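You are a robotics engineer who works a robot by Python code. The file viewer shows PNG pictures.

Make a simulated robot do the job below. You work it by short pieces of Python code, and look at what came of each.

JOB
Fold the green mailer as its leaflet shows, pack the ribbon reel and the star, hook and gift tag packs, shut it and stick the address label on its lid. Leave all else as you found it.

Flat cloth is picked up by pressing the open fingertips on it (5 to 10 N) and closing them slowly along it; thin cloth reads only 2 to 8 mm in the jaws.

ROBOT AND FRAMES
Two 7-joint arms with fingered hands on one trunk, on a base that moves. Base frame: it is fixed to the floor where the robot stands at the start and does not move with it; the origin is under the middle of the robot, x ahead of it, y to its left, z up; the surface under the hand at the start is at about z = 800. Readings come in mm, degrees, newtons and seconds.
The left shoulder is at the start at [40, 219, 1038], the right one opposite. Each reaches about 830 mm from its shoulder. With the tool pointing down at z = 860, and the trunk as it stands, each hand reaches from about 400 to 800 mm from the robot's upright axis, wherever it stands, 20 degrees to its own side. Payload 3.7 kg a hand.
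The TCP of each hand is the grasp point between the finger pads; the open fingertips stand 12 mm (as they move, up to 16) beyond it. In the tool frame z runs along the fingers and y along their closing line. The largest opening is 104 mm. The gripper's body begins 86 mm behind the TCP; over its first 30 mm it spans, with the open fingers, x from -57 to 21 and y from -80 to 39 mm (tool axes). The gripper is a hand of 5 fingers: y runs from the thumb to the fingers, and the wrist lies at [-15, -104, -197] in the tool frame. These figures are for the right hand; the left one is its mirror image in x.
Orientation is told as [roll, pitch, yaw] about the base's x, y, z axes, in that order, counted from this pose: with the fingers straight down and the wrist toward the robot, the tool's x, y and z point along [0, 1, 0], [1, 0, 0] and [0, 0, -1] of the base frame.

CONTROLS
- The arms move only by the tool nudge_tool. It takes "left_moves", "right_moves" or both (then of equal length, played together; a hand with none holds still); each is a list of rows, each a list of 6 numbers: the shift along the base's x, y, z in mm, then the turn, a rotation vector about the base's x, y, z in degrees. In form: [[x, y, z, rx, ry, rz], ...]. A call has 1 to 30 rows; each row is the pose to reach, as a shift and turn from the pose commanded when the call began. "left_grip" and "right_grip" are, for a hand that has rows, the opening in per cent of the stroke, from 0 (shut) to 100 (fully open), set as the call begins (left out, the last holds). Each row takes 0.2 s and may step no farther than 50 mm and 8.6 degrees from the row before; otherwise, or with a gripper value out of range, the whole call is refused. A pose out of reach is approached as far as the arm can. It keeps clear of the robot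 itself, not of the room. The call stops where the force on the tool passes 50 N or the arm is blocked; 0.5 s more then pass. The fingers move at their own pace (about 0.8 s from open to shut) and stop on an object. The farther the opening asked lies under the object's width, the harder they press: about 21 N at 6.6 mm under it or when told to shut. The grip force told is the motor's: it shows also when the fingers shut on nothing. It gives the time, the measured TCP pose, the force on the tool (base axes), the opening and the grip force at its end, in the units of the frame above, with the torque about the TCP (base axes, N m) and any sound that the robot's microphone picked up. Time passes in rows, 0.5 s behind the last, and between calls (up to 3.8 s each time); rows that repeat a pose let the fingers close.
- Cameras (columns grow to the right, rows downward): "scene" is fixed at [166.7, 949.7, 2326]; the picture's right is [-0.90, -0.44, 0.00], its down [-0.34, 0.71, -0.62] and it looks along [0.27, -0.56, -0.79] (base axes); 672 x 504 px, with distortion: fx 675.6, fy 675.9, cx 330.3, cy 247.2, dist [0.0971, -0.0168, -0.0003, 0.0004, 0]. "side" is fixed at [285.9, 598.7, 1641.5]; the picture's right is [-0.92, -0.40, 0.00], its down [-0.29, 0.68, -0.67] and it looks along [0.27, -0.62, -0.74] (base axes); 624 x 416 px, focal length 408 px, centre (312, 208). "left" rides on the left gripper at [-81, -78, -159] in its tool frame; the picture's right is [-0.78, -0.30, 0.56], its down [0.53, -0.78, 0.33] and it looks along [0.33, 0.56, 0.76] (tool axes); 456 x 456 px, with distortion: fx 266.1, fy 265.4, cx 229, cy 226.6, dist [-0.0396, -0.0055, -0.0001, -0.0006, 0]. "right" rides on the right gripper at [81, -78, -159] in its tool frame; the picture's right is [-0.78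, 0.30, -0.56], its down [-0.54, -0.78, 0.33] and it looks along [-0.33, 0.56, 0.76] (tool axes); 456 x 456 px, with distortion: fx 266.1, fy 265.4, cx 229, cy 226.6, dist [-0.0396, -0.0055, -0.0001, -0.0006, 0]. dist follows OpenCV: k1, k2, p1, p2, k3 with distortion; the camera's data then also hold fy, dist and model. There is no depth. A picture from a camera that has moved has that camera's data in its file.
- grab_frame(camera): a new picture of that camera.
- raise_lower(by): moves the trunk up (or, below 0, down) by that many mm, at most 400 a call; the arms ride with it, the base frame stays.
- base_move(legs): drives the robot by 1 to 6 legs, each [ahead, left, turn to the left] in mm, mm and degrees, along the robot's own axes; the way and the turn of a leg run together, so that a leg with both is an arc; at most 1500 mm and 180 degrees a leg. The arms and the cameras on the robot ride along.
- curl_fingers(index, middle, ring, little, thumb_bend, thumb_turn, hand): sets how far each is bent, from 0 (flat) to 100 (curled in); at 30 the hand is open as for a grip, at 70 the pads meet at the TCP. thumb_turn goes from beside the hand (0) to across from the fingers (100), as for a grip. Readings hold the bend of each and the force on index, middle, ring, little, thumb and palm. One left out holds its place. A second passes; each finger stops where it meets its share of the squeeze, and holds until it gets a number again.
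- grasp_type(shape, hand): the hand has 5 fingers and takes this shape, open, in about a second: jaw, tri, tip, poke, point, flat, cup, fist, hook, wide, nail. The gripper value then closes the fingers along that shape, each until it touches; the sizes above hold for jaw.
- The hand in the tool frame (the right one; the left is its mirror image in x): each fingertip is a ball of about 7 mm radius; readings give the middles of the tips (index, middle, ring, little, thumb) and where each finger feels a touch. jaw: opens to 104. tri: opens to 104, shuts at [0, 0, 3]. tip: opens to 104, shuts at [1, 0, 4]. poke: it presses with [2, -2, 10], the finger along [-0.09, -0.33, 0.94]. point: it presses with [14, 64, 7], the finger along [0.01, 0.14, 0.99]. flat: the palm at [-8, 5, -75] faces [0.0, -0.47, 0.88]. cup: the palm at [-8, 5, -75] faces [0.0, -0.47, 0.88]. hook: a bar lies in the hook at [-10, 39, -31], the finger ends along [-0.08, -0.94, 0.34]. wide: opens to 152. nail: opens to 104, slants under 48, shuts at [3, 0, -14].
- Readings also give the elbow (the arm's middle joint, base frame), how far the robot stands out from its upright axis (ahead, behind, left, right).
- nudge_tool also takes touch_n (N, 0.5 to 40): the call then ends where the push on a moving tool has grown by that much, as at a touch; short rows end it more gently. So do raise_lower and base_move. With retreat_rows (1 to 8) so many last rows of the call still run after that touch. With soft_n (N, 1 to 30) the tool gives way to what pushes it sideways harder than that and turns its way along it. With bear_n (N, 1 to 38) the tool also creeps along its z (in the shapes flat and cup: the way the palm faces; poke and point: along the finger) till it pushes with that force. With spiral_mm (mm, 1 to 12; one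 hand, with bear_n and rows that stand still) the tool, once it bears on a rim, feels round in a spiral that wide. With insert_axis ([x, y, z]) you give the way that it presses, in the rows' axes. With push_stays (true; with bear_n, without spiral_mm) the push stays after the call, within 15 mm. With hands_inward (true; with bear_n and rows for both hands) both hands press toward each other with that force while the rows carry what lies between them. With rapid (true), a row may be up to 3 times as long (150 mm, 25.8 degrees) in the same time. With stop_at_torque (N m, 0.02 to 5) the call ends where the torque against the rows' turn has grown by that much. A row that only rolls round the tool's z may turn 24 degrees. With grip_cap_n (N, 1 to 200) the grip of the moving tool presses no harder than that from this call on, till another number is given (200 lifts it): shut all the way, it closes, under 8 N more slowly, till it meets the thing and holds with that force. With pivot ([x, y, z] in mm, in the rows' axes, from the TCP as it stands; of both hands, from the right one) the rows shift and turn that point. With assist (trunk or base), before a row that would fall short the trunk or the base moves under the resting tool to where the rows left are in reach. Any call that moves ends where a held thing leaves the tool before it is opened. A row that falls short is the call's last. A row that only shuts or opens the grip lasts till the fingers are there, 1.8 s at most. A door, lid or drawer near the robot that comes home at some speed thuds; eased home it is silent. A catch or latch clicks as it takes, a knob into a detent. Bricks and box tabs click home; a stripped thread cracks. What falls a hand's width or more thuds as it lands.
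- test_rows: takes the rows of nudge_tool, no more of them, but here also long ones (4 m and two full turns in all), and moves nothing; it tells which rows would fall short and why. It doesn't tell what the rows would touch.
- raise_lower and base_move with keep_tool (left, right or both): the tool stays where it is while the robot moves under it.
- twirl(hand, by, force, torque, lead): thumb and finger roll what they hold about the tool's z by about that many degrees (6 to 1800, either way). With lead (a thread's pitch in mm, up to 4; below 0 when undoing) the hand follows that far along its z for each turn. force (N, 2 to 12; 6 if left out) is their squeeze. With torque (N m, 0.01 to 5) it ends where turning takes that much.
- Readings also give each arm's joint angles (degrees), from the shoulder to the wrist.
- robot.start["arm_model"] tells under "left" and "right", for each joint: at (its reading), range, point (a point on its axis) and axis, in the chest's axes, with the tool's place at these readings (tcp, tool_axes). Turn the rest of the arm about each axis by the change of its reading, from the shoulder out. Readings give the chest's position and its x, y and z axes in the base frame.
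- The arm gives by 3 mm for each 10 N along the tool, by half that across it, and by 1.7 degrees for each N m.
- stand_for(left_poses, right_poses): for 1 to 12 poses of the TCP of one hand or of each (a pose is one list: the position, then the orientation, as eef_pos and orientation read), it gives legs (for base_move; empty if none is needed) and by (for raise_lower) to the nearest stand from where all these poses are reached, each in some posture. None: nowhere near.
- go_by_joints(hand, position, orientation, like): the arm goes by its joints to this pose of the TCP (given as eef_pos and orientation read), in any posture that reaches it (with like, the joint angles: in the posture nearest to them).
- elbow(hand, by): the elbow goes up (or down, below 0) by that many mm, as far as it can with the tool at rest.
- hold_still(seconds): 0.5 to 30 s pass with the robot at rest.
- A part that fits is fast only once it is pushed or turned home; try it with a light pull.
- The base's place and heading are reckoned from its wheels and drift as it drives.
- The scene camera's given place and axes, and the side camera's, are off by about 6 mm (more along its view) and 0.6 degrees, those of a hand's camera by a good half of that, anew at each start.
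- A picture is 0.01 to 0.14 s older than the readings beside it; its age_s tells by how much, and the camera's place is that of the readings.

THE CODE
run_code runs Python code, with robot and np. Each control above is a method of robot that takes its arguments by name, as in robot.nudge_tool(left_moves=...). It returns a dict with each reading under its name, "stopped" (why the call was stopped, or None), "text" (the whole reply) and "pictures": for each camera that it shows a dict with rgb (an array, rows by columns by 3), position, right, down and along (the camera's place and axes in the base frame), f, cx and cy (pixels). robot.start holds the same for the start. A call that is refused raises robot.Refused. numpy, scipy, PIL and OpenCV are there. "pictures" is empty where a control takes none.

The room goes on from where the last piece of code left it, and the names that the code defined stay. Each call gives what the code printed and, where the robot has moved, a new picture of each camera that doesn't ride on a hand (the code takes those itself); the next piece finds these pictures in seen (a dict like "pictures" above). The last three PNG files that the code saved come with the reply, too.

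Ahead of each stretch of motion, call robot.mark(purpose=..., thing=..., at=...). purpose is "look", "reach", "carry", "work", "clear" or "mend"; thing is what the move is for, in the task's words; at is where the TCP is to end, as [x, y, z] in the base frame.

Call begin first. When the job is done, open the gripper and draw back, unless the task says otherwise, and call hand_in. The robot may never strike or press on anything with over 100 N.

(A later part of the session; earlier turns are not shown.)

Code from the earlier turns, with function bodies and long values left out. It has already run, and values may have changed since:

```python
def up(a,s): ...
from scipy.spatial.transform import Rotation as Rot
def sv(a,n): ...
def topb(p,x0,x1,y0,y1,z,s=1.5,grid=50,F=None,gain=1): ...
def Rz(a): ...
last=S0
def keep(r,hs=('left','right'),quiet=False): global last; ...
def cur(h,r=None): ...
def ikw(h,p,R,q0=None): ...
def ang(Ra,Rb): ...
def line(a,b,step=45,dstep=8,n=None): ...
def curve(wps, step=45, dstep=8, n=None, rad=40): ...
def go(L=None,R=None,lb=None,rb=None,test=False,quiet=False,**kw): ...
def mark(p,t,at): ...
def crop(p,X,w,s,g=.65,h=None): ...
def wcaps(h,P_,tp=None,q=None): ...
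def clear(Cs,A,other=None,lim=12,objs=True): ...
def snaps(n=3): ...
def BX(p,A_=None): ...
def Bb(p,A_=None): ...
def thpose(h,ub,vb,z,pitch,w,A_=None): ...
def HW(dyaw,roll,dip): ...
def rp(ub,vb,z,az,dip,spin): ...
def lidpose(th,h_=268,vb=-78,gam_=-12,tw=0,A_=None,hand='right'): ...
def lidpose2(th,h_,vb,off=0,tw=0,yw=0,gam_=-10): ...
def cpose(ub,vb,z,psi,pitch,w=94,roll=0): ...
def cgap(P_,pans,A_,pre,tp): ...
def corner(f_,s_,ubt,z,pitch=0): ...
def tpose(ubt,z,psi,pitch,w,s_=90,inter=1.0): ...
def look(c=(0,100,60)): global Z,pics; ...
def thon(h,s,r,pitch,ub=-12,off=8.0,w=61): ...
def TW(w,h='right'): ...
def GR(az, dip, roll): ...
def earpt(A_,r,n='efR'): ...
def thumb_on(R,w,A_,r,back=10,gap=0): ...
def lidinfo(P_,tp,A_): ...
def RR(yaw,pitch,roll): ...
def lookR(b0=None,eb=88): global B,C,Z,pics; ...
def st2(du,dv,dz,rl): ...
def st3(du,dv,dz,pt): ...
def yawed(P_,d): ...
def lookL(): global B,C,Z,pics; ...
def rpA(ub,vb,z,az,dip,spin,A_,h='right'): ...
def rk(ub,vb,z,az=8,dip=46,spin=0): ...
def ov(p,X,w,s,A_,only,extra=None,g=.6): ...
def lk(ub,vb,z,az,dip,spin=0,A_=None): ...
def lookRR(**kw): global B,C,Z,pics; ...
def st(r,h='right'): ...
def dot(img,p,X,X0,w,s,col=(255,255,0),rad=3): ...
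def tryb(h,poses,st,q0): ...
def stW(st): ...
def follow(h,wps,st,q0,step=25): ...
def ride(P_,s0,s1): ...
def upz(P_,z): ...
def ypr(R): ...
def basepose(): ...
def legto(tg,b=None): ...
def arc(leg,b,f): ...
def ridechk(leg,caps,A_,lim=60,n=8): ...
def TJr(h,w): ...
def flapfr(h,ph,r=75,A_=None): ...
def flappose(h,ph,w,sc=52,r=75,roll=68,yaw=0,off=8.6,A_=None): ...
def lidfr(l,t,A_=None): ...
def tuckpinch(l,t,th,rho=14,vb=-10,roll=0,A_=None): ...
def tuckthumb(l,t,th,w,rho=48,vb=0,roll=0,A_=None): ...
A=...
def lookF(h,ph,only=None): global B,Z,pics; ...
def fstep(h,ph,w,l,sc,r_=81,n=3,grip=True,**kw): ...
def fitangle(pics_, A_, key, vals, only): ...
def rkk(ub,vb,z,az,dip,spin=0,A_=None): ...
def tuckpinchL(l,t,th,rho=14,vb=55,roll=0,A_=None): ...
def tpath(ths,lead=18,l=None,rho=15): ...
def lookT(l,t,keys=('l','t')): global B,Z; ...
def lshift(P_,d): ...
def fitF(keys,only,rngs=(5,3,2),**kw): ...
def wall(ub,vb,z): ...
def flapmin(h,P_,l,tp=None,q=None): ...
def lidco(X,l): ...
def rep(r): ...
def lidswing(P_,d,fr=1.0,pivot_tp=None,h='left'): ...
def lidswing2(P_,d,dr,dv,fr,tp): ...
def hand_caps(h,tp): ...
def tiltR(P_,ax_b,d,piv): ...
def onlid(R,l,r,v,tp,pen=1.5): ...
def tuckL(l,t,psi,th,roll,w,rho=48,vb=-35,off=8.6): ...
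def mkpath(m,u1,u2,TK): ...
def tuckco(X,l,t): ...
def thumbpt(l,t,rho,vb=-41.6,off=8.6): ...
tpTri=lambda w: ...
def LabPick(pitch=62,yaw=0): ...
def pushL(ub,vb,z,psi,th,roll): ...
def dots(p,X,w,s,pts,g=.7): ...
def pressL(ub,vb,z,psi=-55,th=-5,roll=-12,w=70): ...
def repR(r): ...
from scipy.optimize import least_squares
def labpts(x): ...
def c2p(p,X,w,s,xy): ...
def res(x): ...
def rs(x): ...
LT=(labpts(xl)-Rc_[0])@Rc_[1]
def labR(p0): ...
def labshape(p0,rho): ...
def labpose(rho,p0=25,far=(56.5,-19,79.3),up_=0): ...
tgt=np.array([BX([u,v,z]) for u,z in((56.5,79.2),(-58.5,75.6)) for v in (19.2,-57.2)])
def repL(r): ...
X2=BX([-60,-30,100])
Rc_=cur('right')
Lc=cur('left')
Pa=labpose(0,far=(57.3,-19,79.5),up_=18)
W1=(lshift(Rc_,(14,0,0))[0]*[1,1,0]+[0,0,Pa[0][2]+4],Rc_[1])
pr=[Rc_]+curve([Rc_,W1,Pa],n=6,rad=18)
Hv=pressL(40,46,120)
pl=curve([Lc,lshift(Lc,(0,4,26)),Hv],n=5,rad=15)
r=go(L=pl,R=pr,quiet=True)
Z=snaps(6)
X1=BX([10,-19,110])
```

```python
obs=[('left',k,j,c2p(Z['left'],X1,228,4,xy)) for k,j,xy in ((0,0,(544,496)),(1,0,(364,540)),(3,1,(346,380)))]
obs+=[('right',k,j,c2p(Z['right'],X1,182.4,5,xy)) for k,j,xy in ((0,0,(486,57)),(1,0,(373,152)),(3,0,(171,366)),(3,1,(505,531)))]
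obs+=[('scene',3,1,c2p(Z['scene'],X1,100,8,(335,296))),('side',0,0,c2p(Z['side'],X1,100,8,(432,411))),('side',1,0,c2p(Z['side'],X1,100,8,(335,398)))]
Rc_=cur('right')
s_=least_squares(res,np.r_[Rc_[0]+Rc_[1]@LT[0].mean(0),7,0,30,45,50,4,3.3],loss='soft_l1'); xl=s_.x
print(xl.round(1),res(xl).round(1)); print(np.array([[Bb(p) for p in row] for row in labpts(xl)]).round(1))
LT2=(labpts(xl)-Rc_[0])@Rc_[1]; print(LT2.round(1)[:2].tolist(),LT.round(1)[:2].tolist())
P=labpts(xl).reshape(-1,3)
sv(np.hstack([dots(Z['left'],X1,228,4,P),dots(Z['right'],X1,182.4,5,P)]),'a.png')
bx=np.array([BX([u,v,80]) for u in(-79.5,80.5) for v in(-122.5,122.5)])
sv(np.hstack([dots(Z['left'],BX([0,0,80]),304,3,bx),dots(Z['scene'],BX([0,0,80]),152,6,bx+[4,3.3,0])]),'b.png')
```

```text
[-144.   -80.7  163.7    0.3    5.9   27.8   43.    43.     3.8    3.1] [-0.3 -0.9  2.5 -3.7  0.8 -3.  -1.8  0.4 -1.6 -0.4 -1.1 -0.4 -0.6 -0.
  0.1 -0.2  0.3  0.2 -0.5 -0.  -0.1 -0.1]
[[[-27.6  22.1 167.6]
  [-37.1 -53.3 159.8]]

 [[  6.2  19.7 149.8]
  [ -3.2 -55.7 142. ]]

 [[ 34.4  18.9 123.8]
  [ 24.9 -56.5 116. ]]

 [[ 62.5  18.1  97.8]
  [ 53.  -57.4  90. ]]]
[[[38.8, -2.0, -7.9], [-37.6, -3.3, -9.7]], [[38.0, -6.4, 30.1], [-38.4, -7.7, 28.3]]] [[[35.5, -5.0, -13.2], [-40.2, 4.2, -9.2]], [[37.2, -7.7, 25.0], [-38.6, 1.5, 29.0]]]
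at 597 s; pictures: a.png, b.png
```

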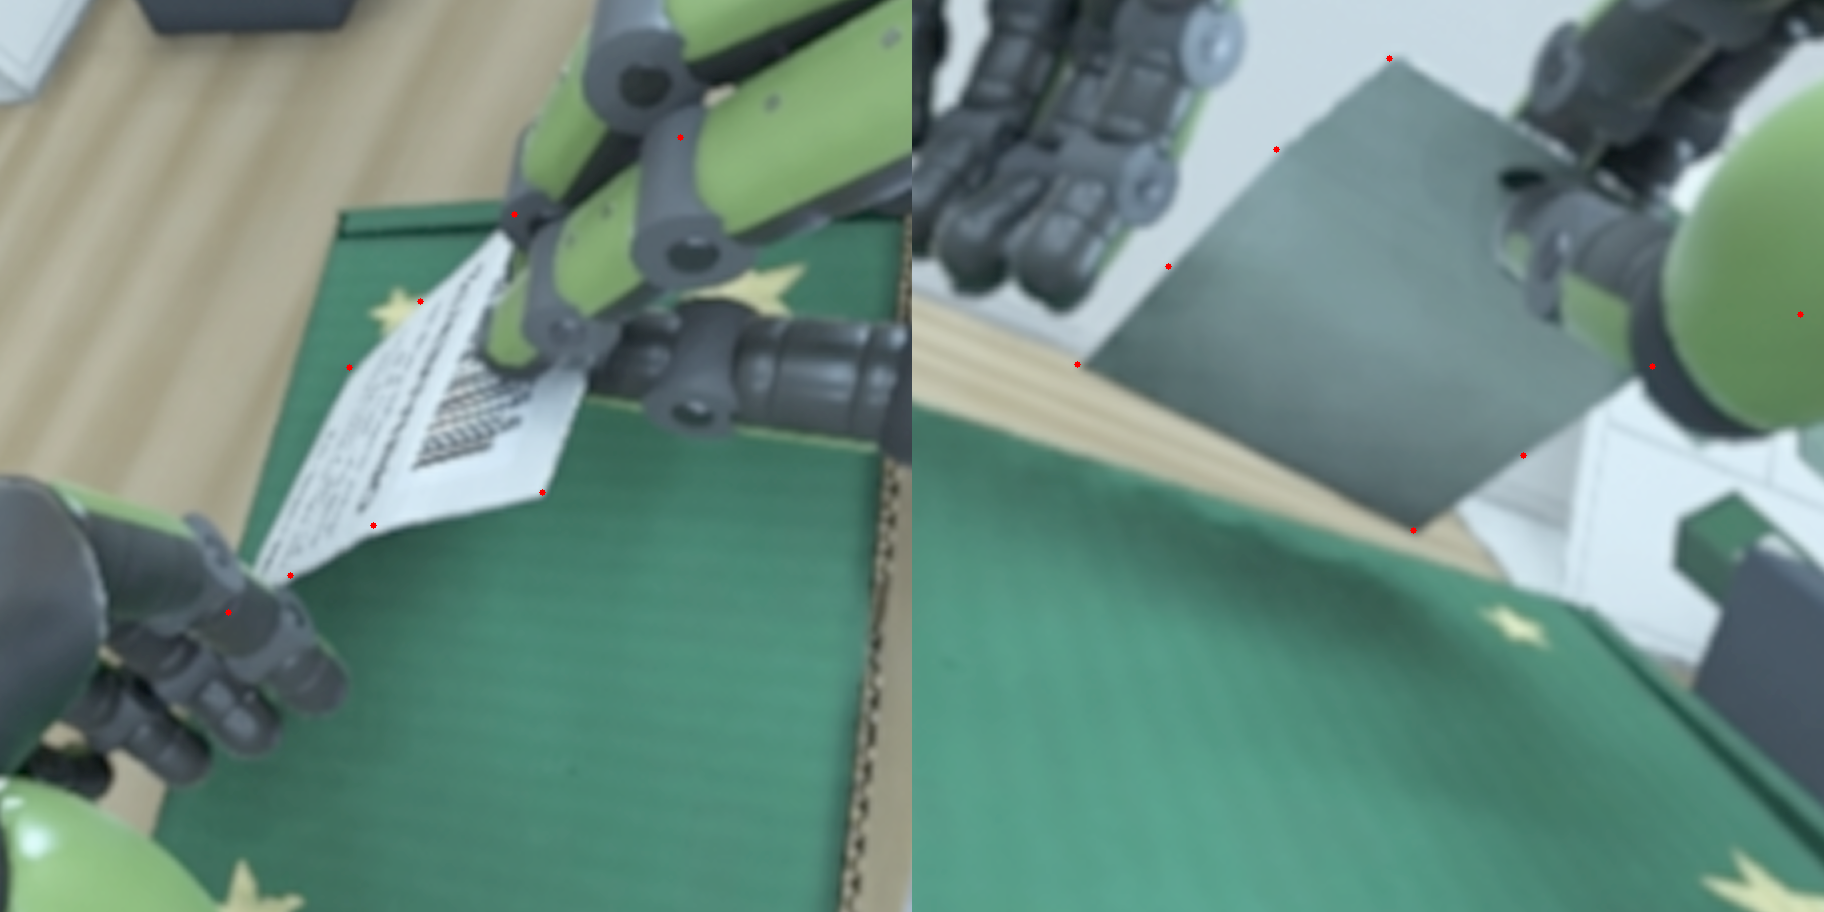

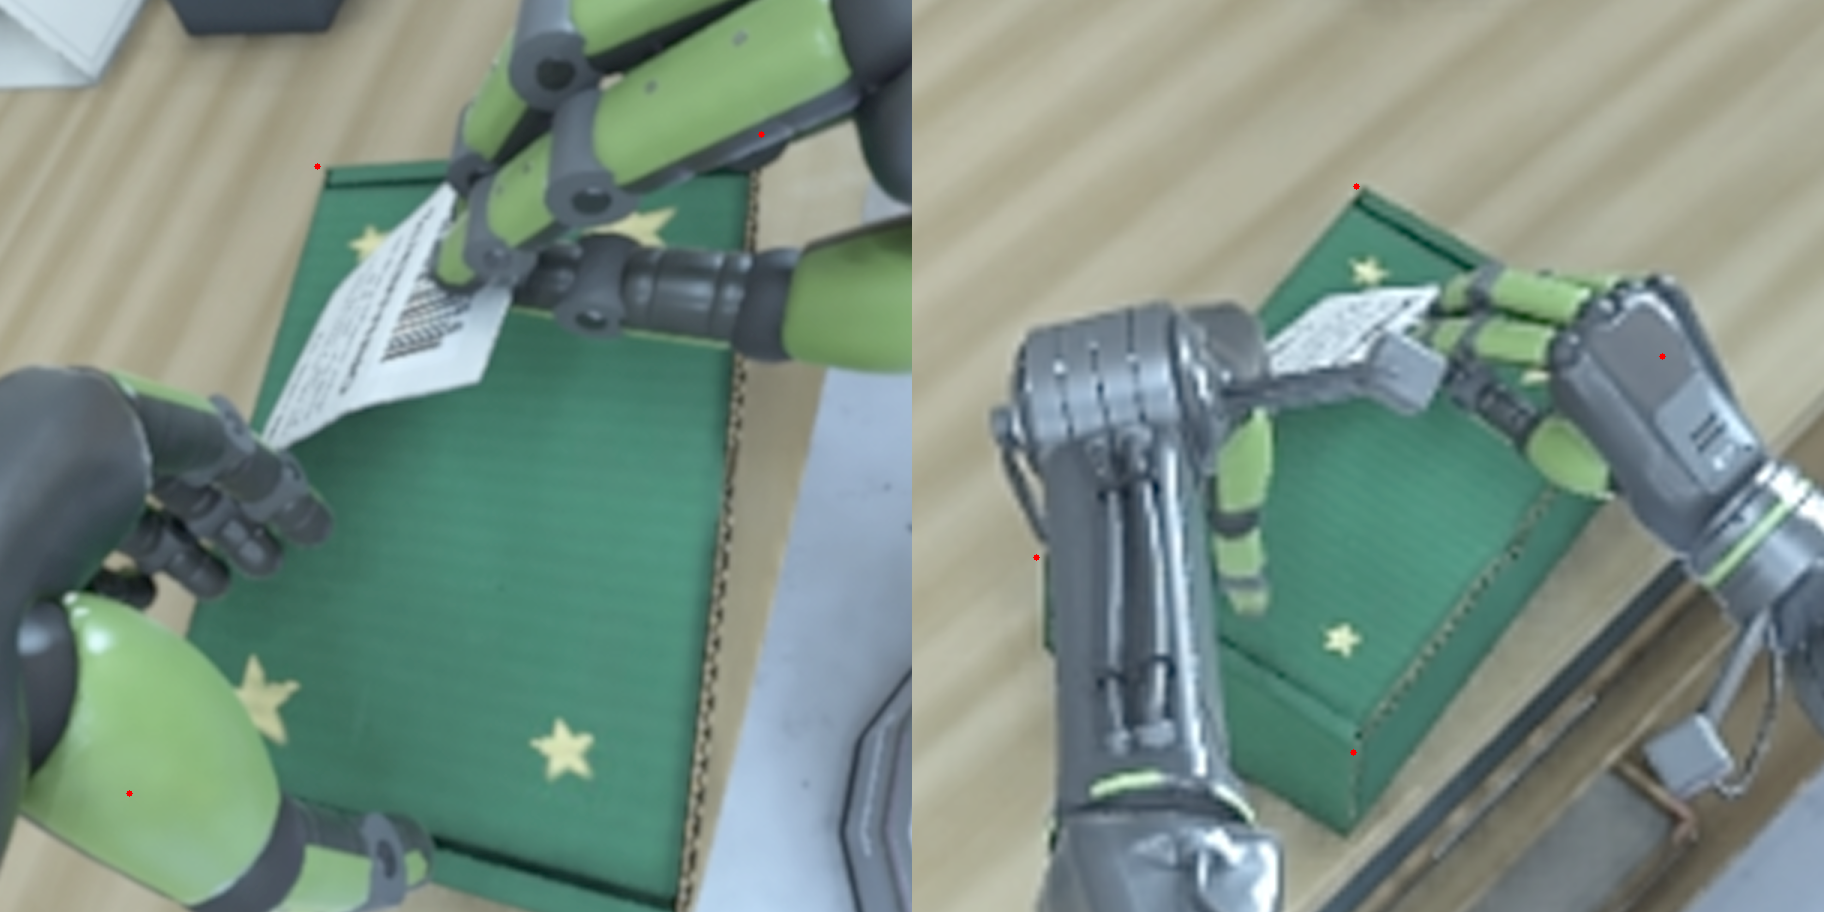

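```python
A.update(du=-114.8,dv=-61.3,yaw=7.5)
LT=LT2
ax=LT[0,0]-LT[0,1]; ax/=np.linalg.norm(ax); d0=LT[1].mean(0)-LT[0].mean(0); d0/=np.linalg.norm(d0)
d0=Rot.from_rotvec(ax*np.radians(1.5)).as_matrix()@d0
Ft=np.stack([d0,ax,np.cross(d0,ax)],1); B1t=LT[0].mean(0)+38.3*d0
far=(57.3,-19,79.5)
def labpose2(sp,z1,p0): R=labR(p0); return (BX([far[0]-sp,far[1],z1])-R@B1t,R)
pr=[labpose(0,30,far,up_=5),labpose(0,30,far),labpose(.35,30.5,far),labpose(.7,31,far),labpose(1.0,32,far),labpose(1.25,33,far),labpose(1.45,34,far),labpose2(75.6,85,34.5),labpose2(76.2,81,35)]
for P_ in pr: print(Bb(P_[0]).round(1),ypr(Rz(-A['yaw'])@P_[1]),clear(wcaps('right',P_),A,lim=8))
tpL=TJr('left',70); tpL=np.array(last['left_fingertips'])
for roll in (-12,-8,-6,-4):
    P_=pressL(26,-19,97,roll=roll); print(roll,np.array([Bb(t) for t in tpL@P_[1].T+P_[0]]).round(1).tolist())
Pp=pressL(27,-19,98,roll=-5); Lc=cur('left')
pl=[Lc]*5+curve([Lc,pressL(32,10,114,roll=-8),Pp],n=4,rad=15)
print(go(L=pl,R=pr,test=True)[:40],clear(wcaps('left',Pp,q=ikw('left',*Pp)[0]),None,wcaps('right',pr[-1],q=ikw('right',*pr[-1])[0]),lim=40))
```

```text
[-17.6 -19.4 159.9] [ 3. 68. -1.] {}
[-17.6 -19.4 154.9] [ 3. 68. -1.] {}
[-23.  -19.4 149.8] [ 3. 68. -1.] {}
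[-29.  -19.4 142.2] [ 3. 67. -1.] {}
[-33.6 -19.4 134.3] [ 2. 66. -1.] {}
[-36.7 -19.4 126.5] [ 2. 65. -1.] {}
[-38.3 -19.4 120.1] [ 2. 64. -1.] {}
[-40.8 -19.4 105.1] [ 2. 64. -1.] {'t2-f': 6.7}
[-41.2 -19.4 101.3] [ 2. 63. -1.] {'t2-f': 3.1, 't3-f': 6.4, 't2-l': 7.8, 't2-t': 7.8}
-12 [[12.5, -26.8, 101.0], [25.8, -17.5, 97.6], [40.1, -9.8, 96.6], [54.4, -0.4, 107.1], [-30.4, 45.9, 107.9]]
-8 [[12.3, -26.9, 100.0], [25.8, -17.5, 97.6], [40.1, -9.9, 97.7], [53.9, -1.0, 109.4], [-30.6, 45.8, 107.3]]
-6 [[12.2, -26.9, 99.4], [25.8, -17.5, 97.7], [40.1, -10.0, 98.3], [53.6, -1.4, 110.6], [-30.7, 45.8, 107.0]]
-4 [[12.1, -26.9, 98.9], [25.8, -17.5, 97.7], [40.1, -10.1, 98.9], [53.2, -1.7, 111.7], [-30.8, 45.7, 106.7]]
every row is in reach
left fingertips at {'i3-OTHER': 26.6, 'i2-OTHER': 29.0, 't3-OTHER': 33.0, 'i1-OTHER': 33.4, 't1-OTHER': 34.7, 't2-OTHER': 35.2, 'palm-OTHER': 39.9}
at 597 s; pictures: scene, side
```

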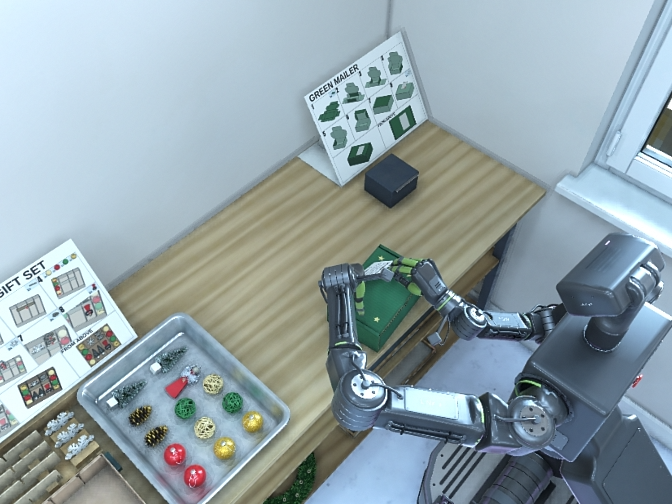

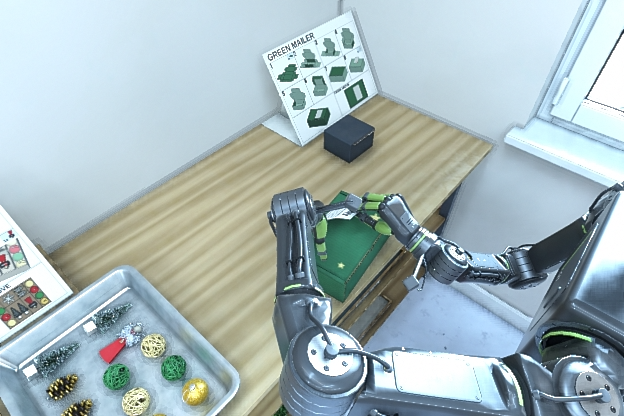

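```python
pr=[labpose(0,30,far,up_=3),labpose(0.1,30,far),labpose(.45,30.5,far),labpose(.8,31,far),labpose(1.15,32.5,far),labpose(1.45,33.5,far),labpose2(74.6,91,34),labpose2(75.8,84.5,34.5),labpose2(76.2,81,35)]
Pp=pressL(27,-19,99,roll=-2)
pl=[Lc]*5+curve([Lc,pressL(32,10,115,roll=-7),Pp],n=4,rad=15)
mark('carry','address label: lay it on the lid',pr[-1][0])
r=go(L=pl,R=pr,quiet=True); repR(r); repL(r); print(Bb(cur('right')[0]).round(1))
Z=snaps(6)
tgt=np.array([BX([u,v,z]) for u,z in((56.5,79.2),(18.2,78),(-20,76.8),(-58.5,75.6)) for v in (19.2,-57.2)])
X1=BX([0,-19,85])
sv(np.hstack([dots(Z['left'],X1,228,4,tgt),dots(Z['right'],X1,182.4,5,tgt)]),'a.png')
```

```text
Traceback (most recent call last):
  File "code393", line 5, in <module>
    r=go(L=pl,R=pr,quiet=True); repR(r); repL(r); print(Bb(cur('right')[0]).round(1))
  File "code13", line 47, in go
    return keep(robot.nudge_tool(**a,**kw),quiet=quiet)
                ~~~~~~~~~~~~~~~~^^^^^^^^^^
Refused: row 1 steps farther than a row can; nothing moved
at 597 s; pictures: scene, side
```

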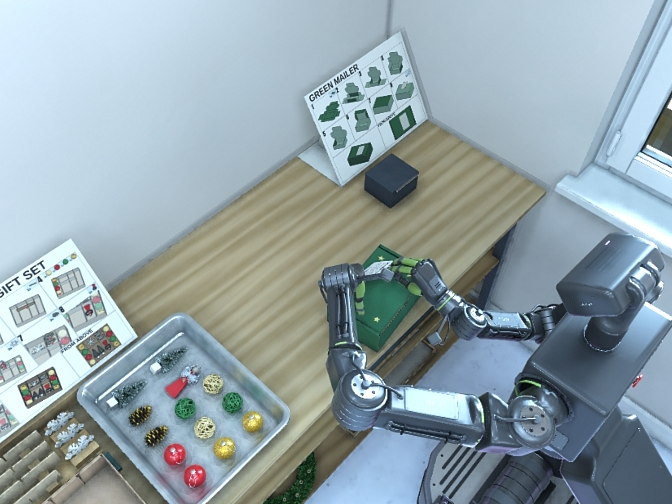

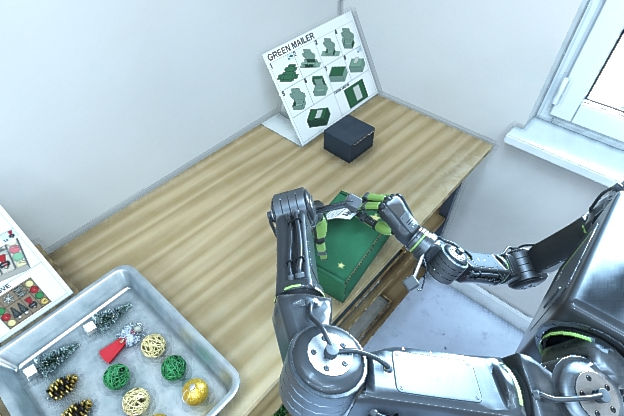

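```python
Rc_=cur('right'); print(ang(Rc_[1],pr[0][1]))
pr2=line(Rc_,labpose(0,30,far,up_=5),n=2)+pr[1:]
pl=[Lc]*6+curve([Lc,pressL(32,10,115,roll=-7),Pp],n=4,rad=15)
r=go(L=pl,R=pr2,quiet=True); repR(r); repL(r); print(Bb(cur('right')[0]).round(1))
Z=snaps(6)
tgt=np.array([BX([u,v,z]) for u,z in((56.5,79.2),(18.2,78),(-20,76.8),(-58.5,75.6)) for v in (19.2,-57.2)])
X1=BX([0,-19,85])
sv(np.hstack([dots(Z['left'],X1,228,4,tgt),dots(Z['right'],X1,182.4,5,tgt)]),'a.png')
```

```text
9.30406729901816
599.3 None [-152.8  -86.   101.7] 0.2 10.1 [4.9, 2.8, 0.1, 0.0, 7.1, 0.0] [ 0.4 -0.4  0.2] [-0.01, 0.02, 0.0] [[9.0, -3.2, 2.2], [-8.9, -3.3, 1.5], None, None, [0.9, -2.7, 1.9]] []
599.3 None [0.0, 0.1, 0.1, 0.1, 0.0, 0.0] [-0.6  0.3 -0.6] [[13.8, -27.5, 98.4], [27.5, -18.1, 97.7], [41.9, -10.7, 99.4], [54.7, -2.6, 112.7], [-29.2, 45.0, 106.4]] []
[-40.9 -19.5 101.7]
at 599 s; pictures: scene, side, a.png
```

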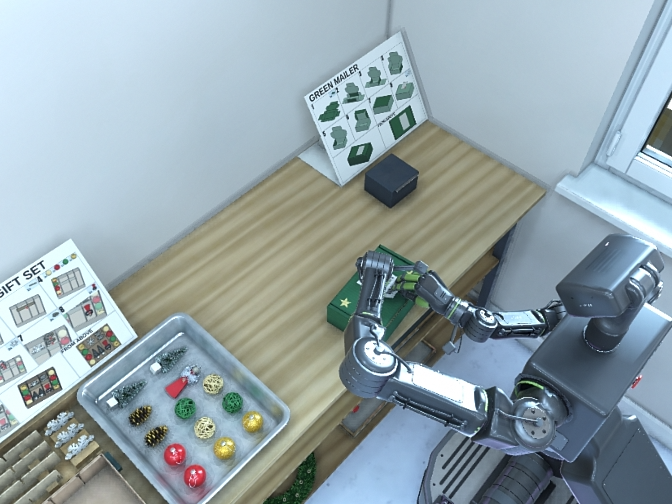

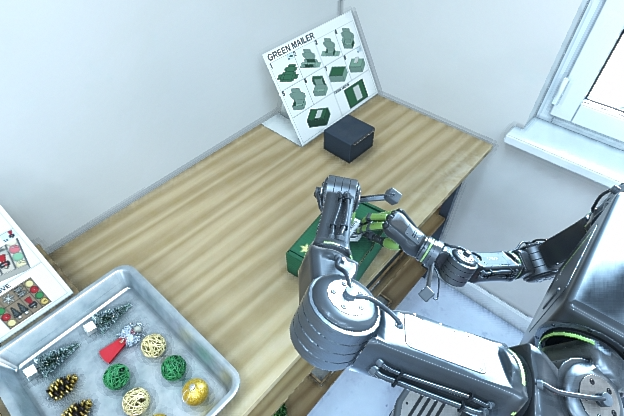

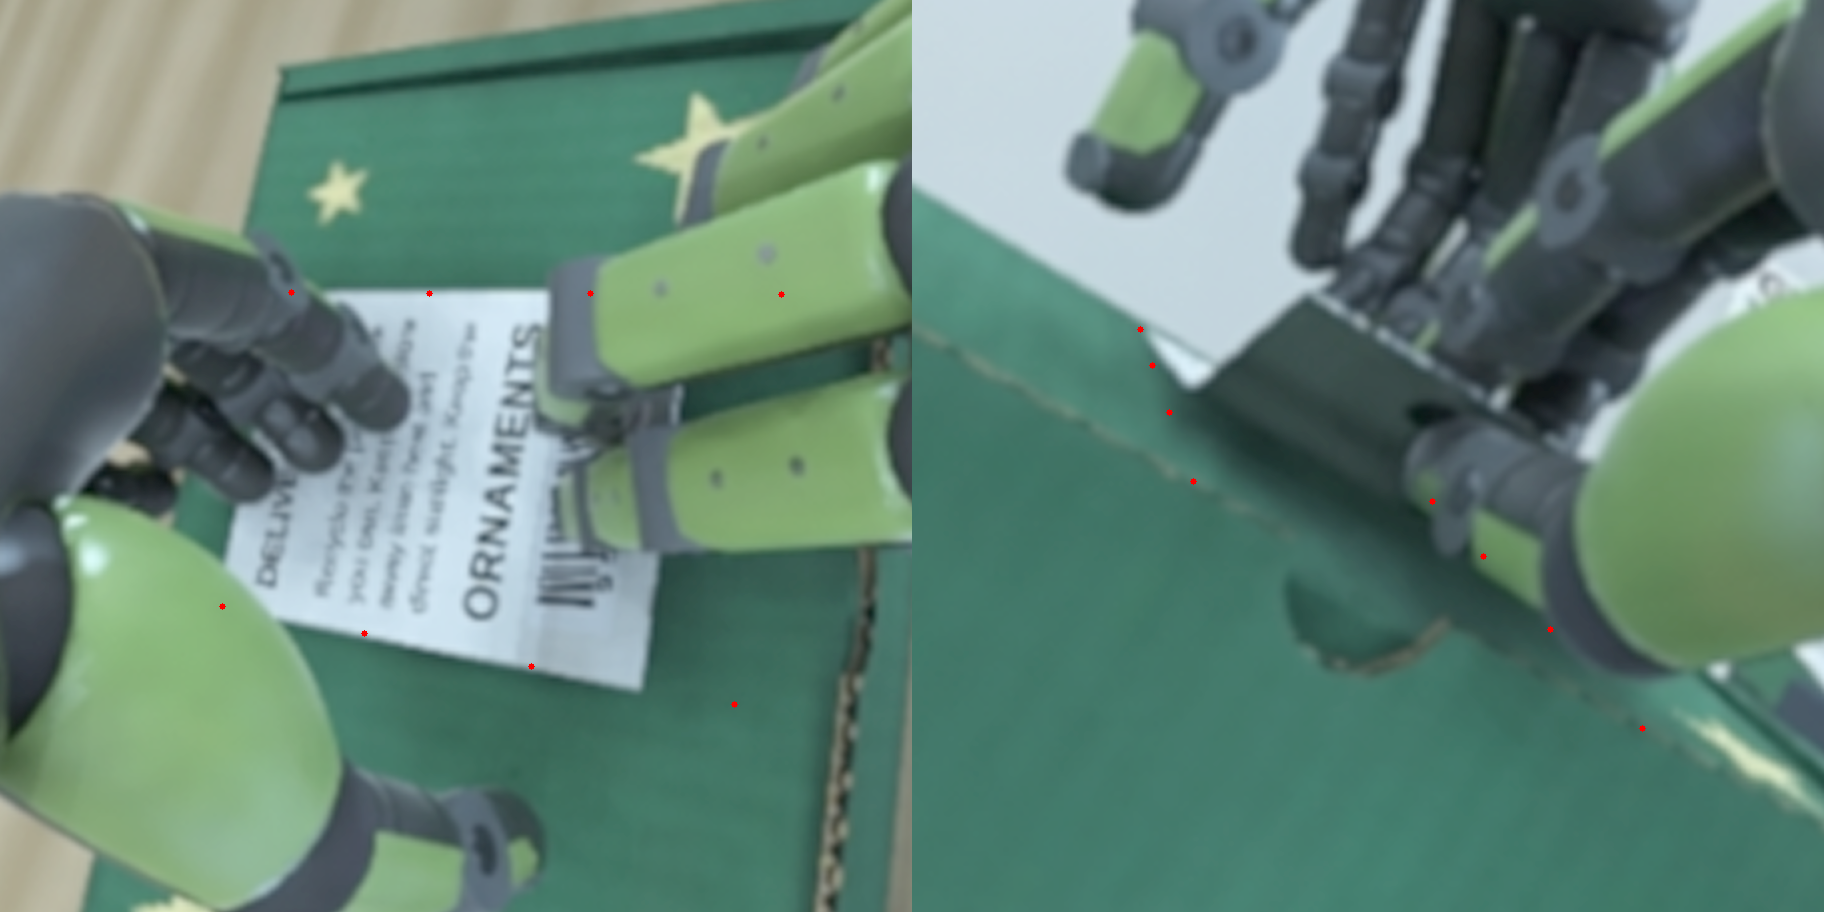

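```python
Lc=cur('left')
pl=[(Lc[0]+[0,0,-d],Lc[1]) for d in (5.5,9.5,12.5,14.5)]
mark('work','address label: press it onto the lid',pl[-2][0])
r=go(L=pl,quiet=True)
repL(r); repR(r); print(r.get('left_touch'))
Z=snaps(6)
sv(np.hstack([dots(Z['left'],X1,228,4,tgt),dots(Z['right'],X1,182.4,5,tgt)]),'a.png')
```

```text
600.6 None [0.4, 4.5, 0.0, 0.0, 0.0, 0.1] [-0.2 -0.4  5.1] [[14.3, -29.2, 87.5], [27.3, -20.5, 87.6], [42.3, -12.3, 88.6], [54.9, -4.1, 102.0], [-28.9, 43.3, 94.6]] []
600.6 None [-153.   -85.9  101.8] 0.2 10.6 [4.7, 3.0, 0.0, 0.1, 7.2, 0.0] [-0.6  0.  -0.6] [-0.02, -0.01, 0.0] [[9.8, -2.2, 3.0], [-9.3, -2.6, 3.2], None, None, [1.5, -3.6, 2.2]] []
[None, [14.8, 40.6, 10.5], None, None, None]
at 601 s; pictures: scene, side, a.png
```

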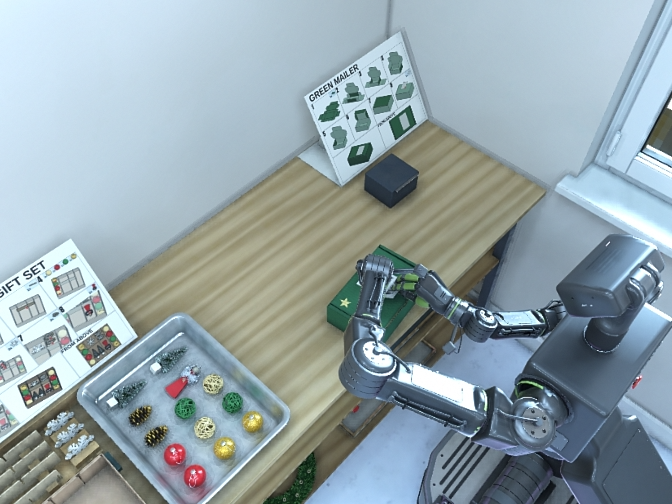

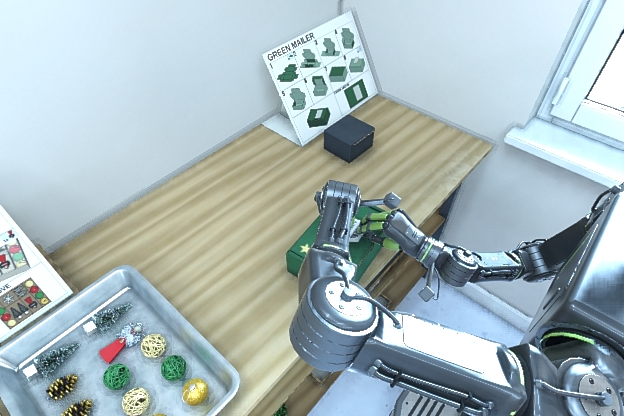

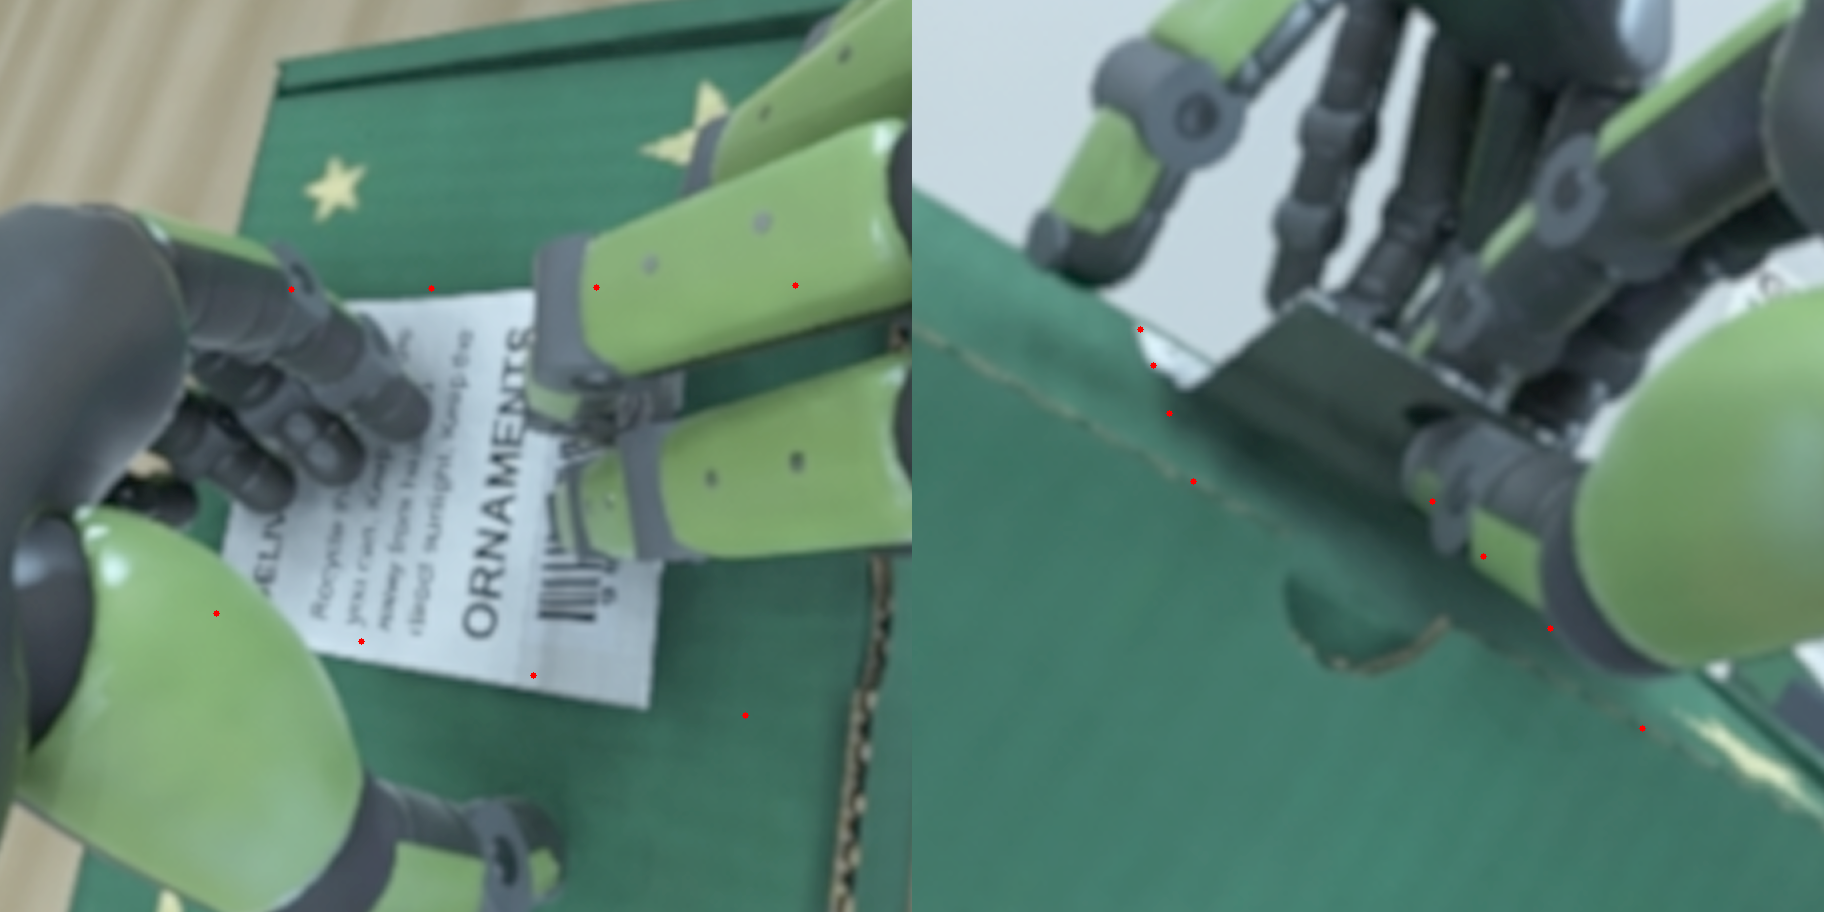

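```python
print(last['right_bend'])
mark('clear','address label',lshift(cur('right'),(-45,0,5))[0])
r=keep(robot.curl_fingers(index=56,middle=56,hand='right'),quiet=True)
repR(r); repL(r); print(r['right_fingertips'],r['right_bend'])
Z=snaps(6)
sv(np.hstack([dots(Z['left'],X1,228,4,tgt),dots(Z['right'],X1,182.4,5,tgt)]),'a.png')
```

```text
[71.0, 71.0, 100.0, 100.0, 68.0, 100.0]
601.9 None [-153.1  -85.8  101.9] 6.4 0.3 [0.0, 0.0, 0.0, 0.0, 1.1, 0.0] [-0.5  0.  -0.4] [0.0, 0.02, 0.01] [None, None, None, None, [1.4, -2.6, 2.4]] []
601.9 None [0.0, 5.8, 0.0, 0.1, 0.0, 0.1] [-0.7  0.9  4.9] [[14.2, -29.0, 88.0], [27.8, -19.9, 86.6], [42.2, -12.1, 89.1], [54.9, -3.9, 102.4], [-28.9, 43.5, 94.9]] []
[[9.4, 11.0, 5.0], [-7.2, 13.4, 4.3], [-25.4, -4.4, -64.8], [-36.4, -5.4, -69.4], [1.9, -7.8, 1.8]] [65.0, 65.0, 100.0, 100.0, 67.0, 100.0]
at 602 s; pictures: scene, side, a.png
```

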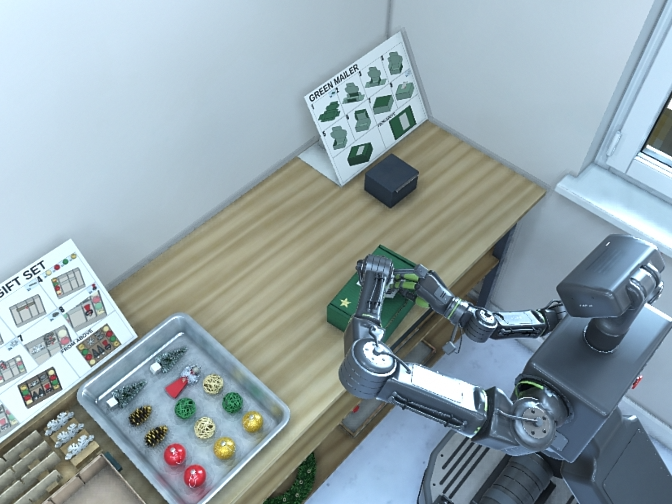

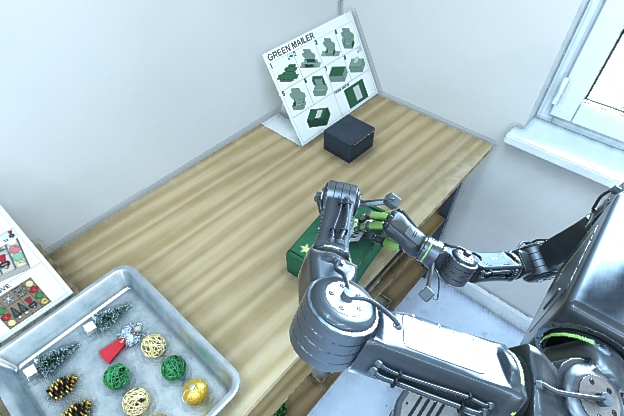

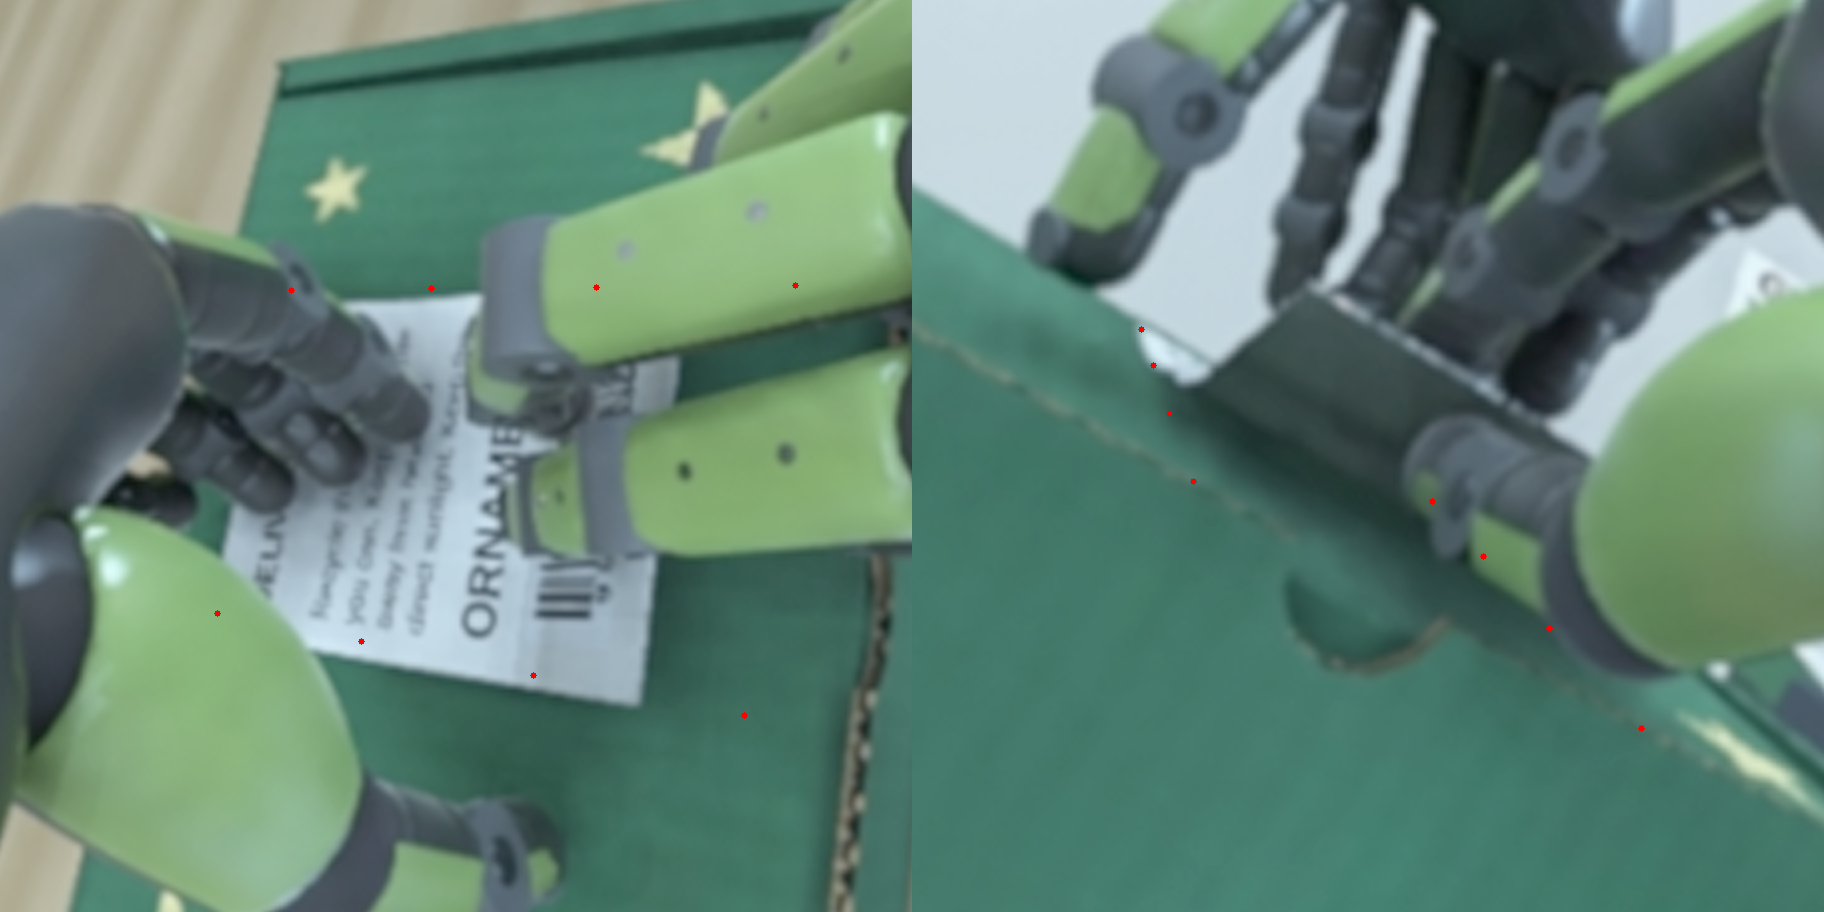

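```python
Lc=cur('left'); Rc_=cur('right')
pr=[lshift(Rc_,d) for d in ((-1.5,0,0),(-6,0,.3),(-12,0,.6),(-18,0,1),(-24,0,1.5))]
pl=[(Lc[0]+[0,0,-2],Lc[1])]*len(pr)
r=go(L=pl,R=pr,quiet=True,touch_n=5)
repL(r); repR(r); print(Bb(cur('right')[0]).round(1),r['right_fingertips'])
Z=snaps(6)
sv(np.hstack([dots(Z['left'],X1,228,4,tgt),dots(Z['right'],X1,182.4,5,tgt)]),'a.png')
```

```text
603.1 stopped in row 3 (right hand): the force on the tool changed by as much as was asked; the commanded pose now lies on the row's line, as far along as the tool got [0.0, 0.5, 0.0, 0.1, 0.0, 0.1] [-0.3  0.1  0.2] [[14.7, -29.5, 89.4], [30.9, -23.8, 87.9], [42.7, -12.7, 90.5], [55.3, -4.4, 103.9], [-28.4, 43.1, 95.9]] []
603.1 stopped in row 3 (right hand): the force on the tool changed by as much as was asked; the commanded pose now lies on the row's line, as far along as the tool got [-155.3  -86.2   99.5] 18.3 0.7 [0.0, 0.1, 0.0, 0.0, 0.7, 0.0] [0.2 0.4 0.2] [0.01, 0.01, 0.01] [None, None, None, None, [0.8, -2.7, 3.2]] []
[-43.4 -19.4  99.5] [[13.2, 21.9, 6.4], [-6.0, 22.8, 5.5], [-25.4, -4.4, -64.8], [-36.4, -5.4, -69.4], [0.5, -9.2, 2.0]]
at 603 s; pictures: scene, side, a.png
```

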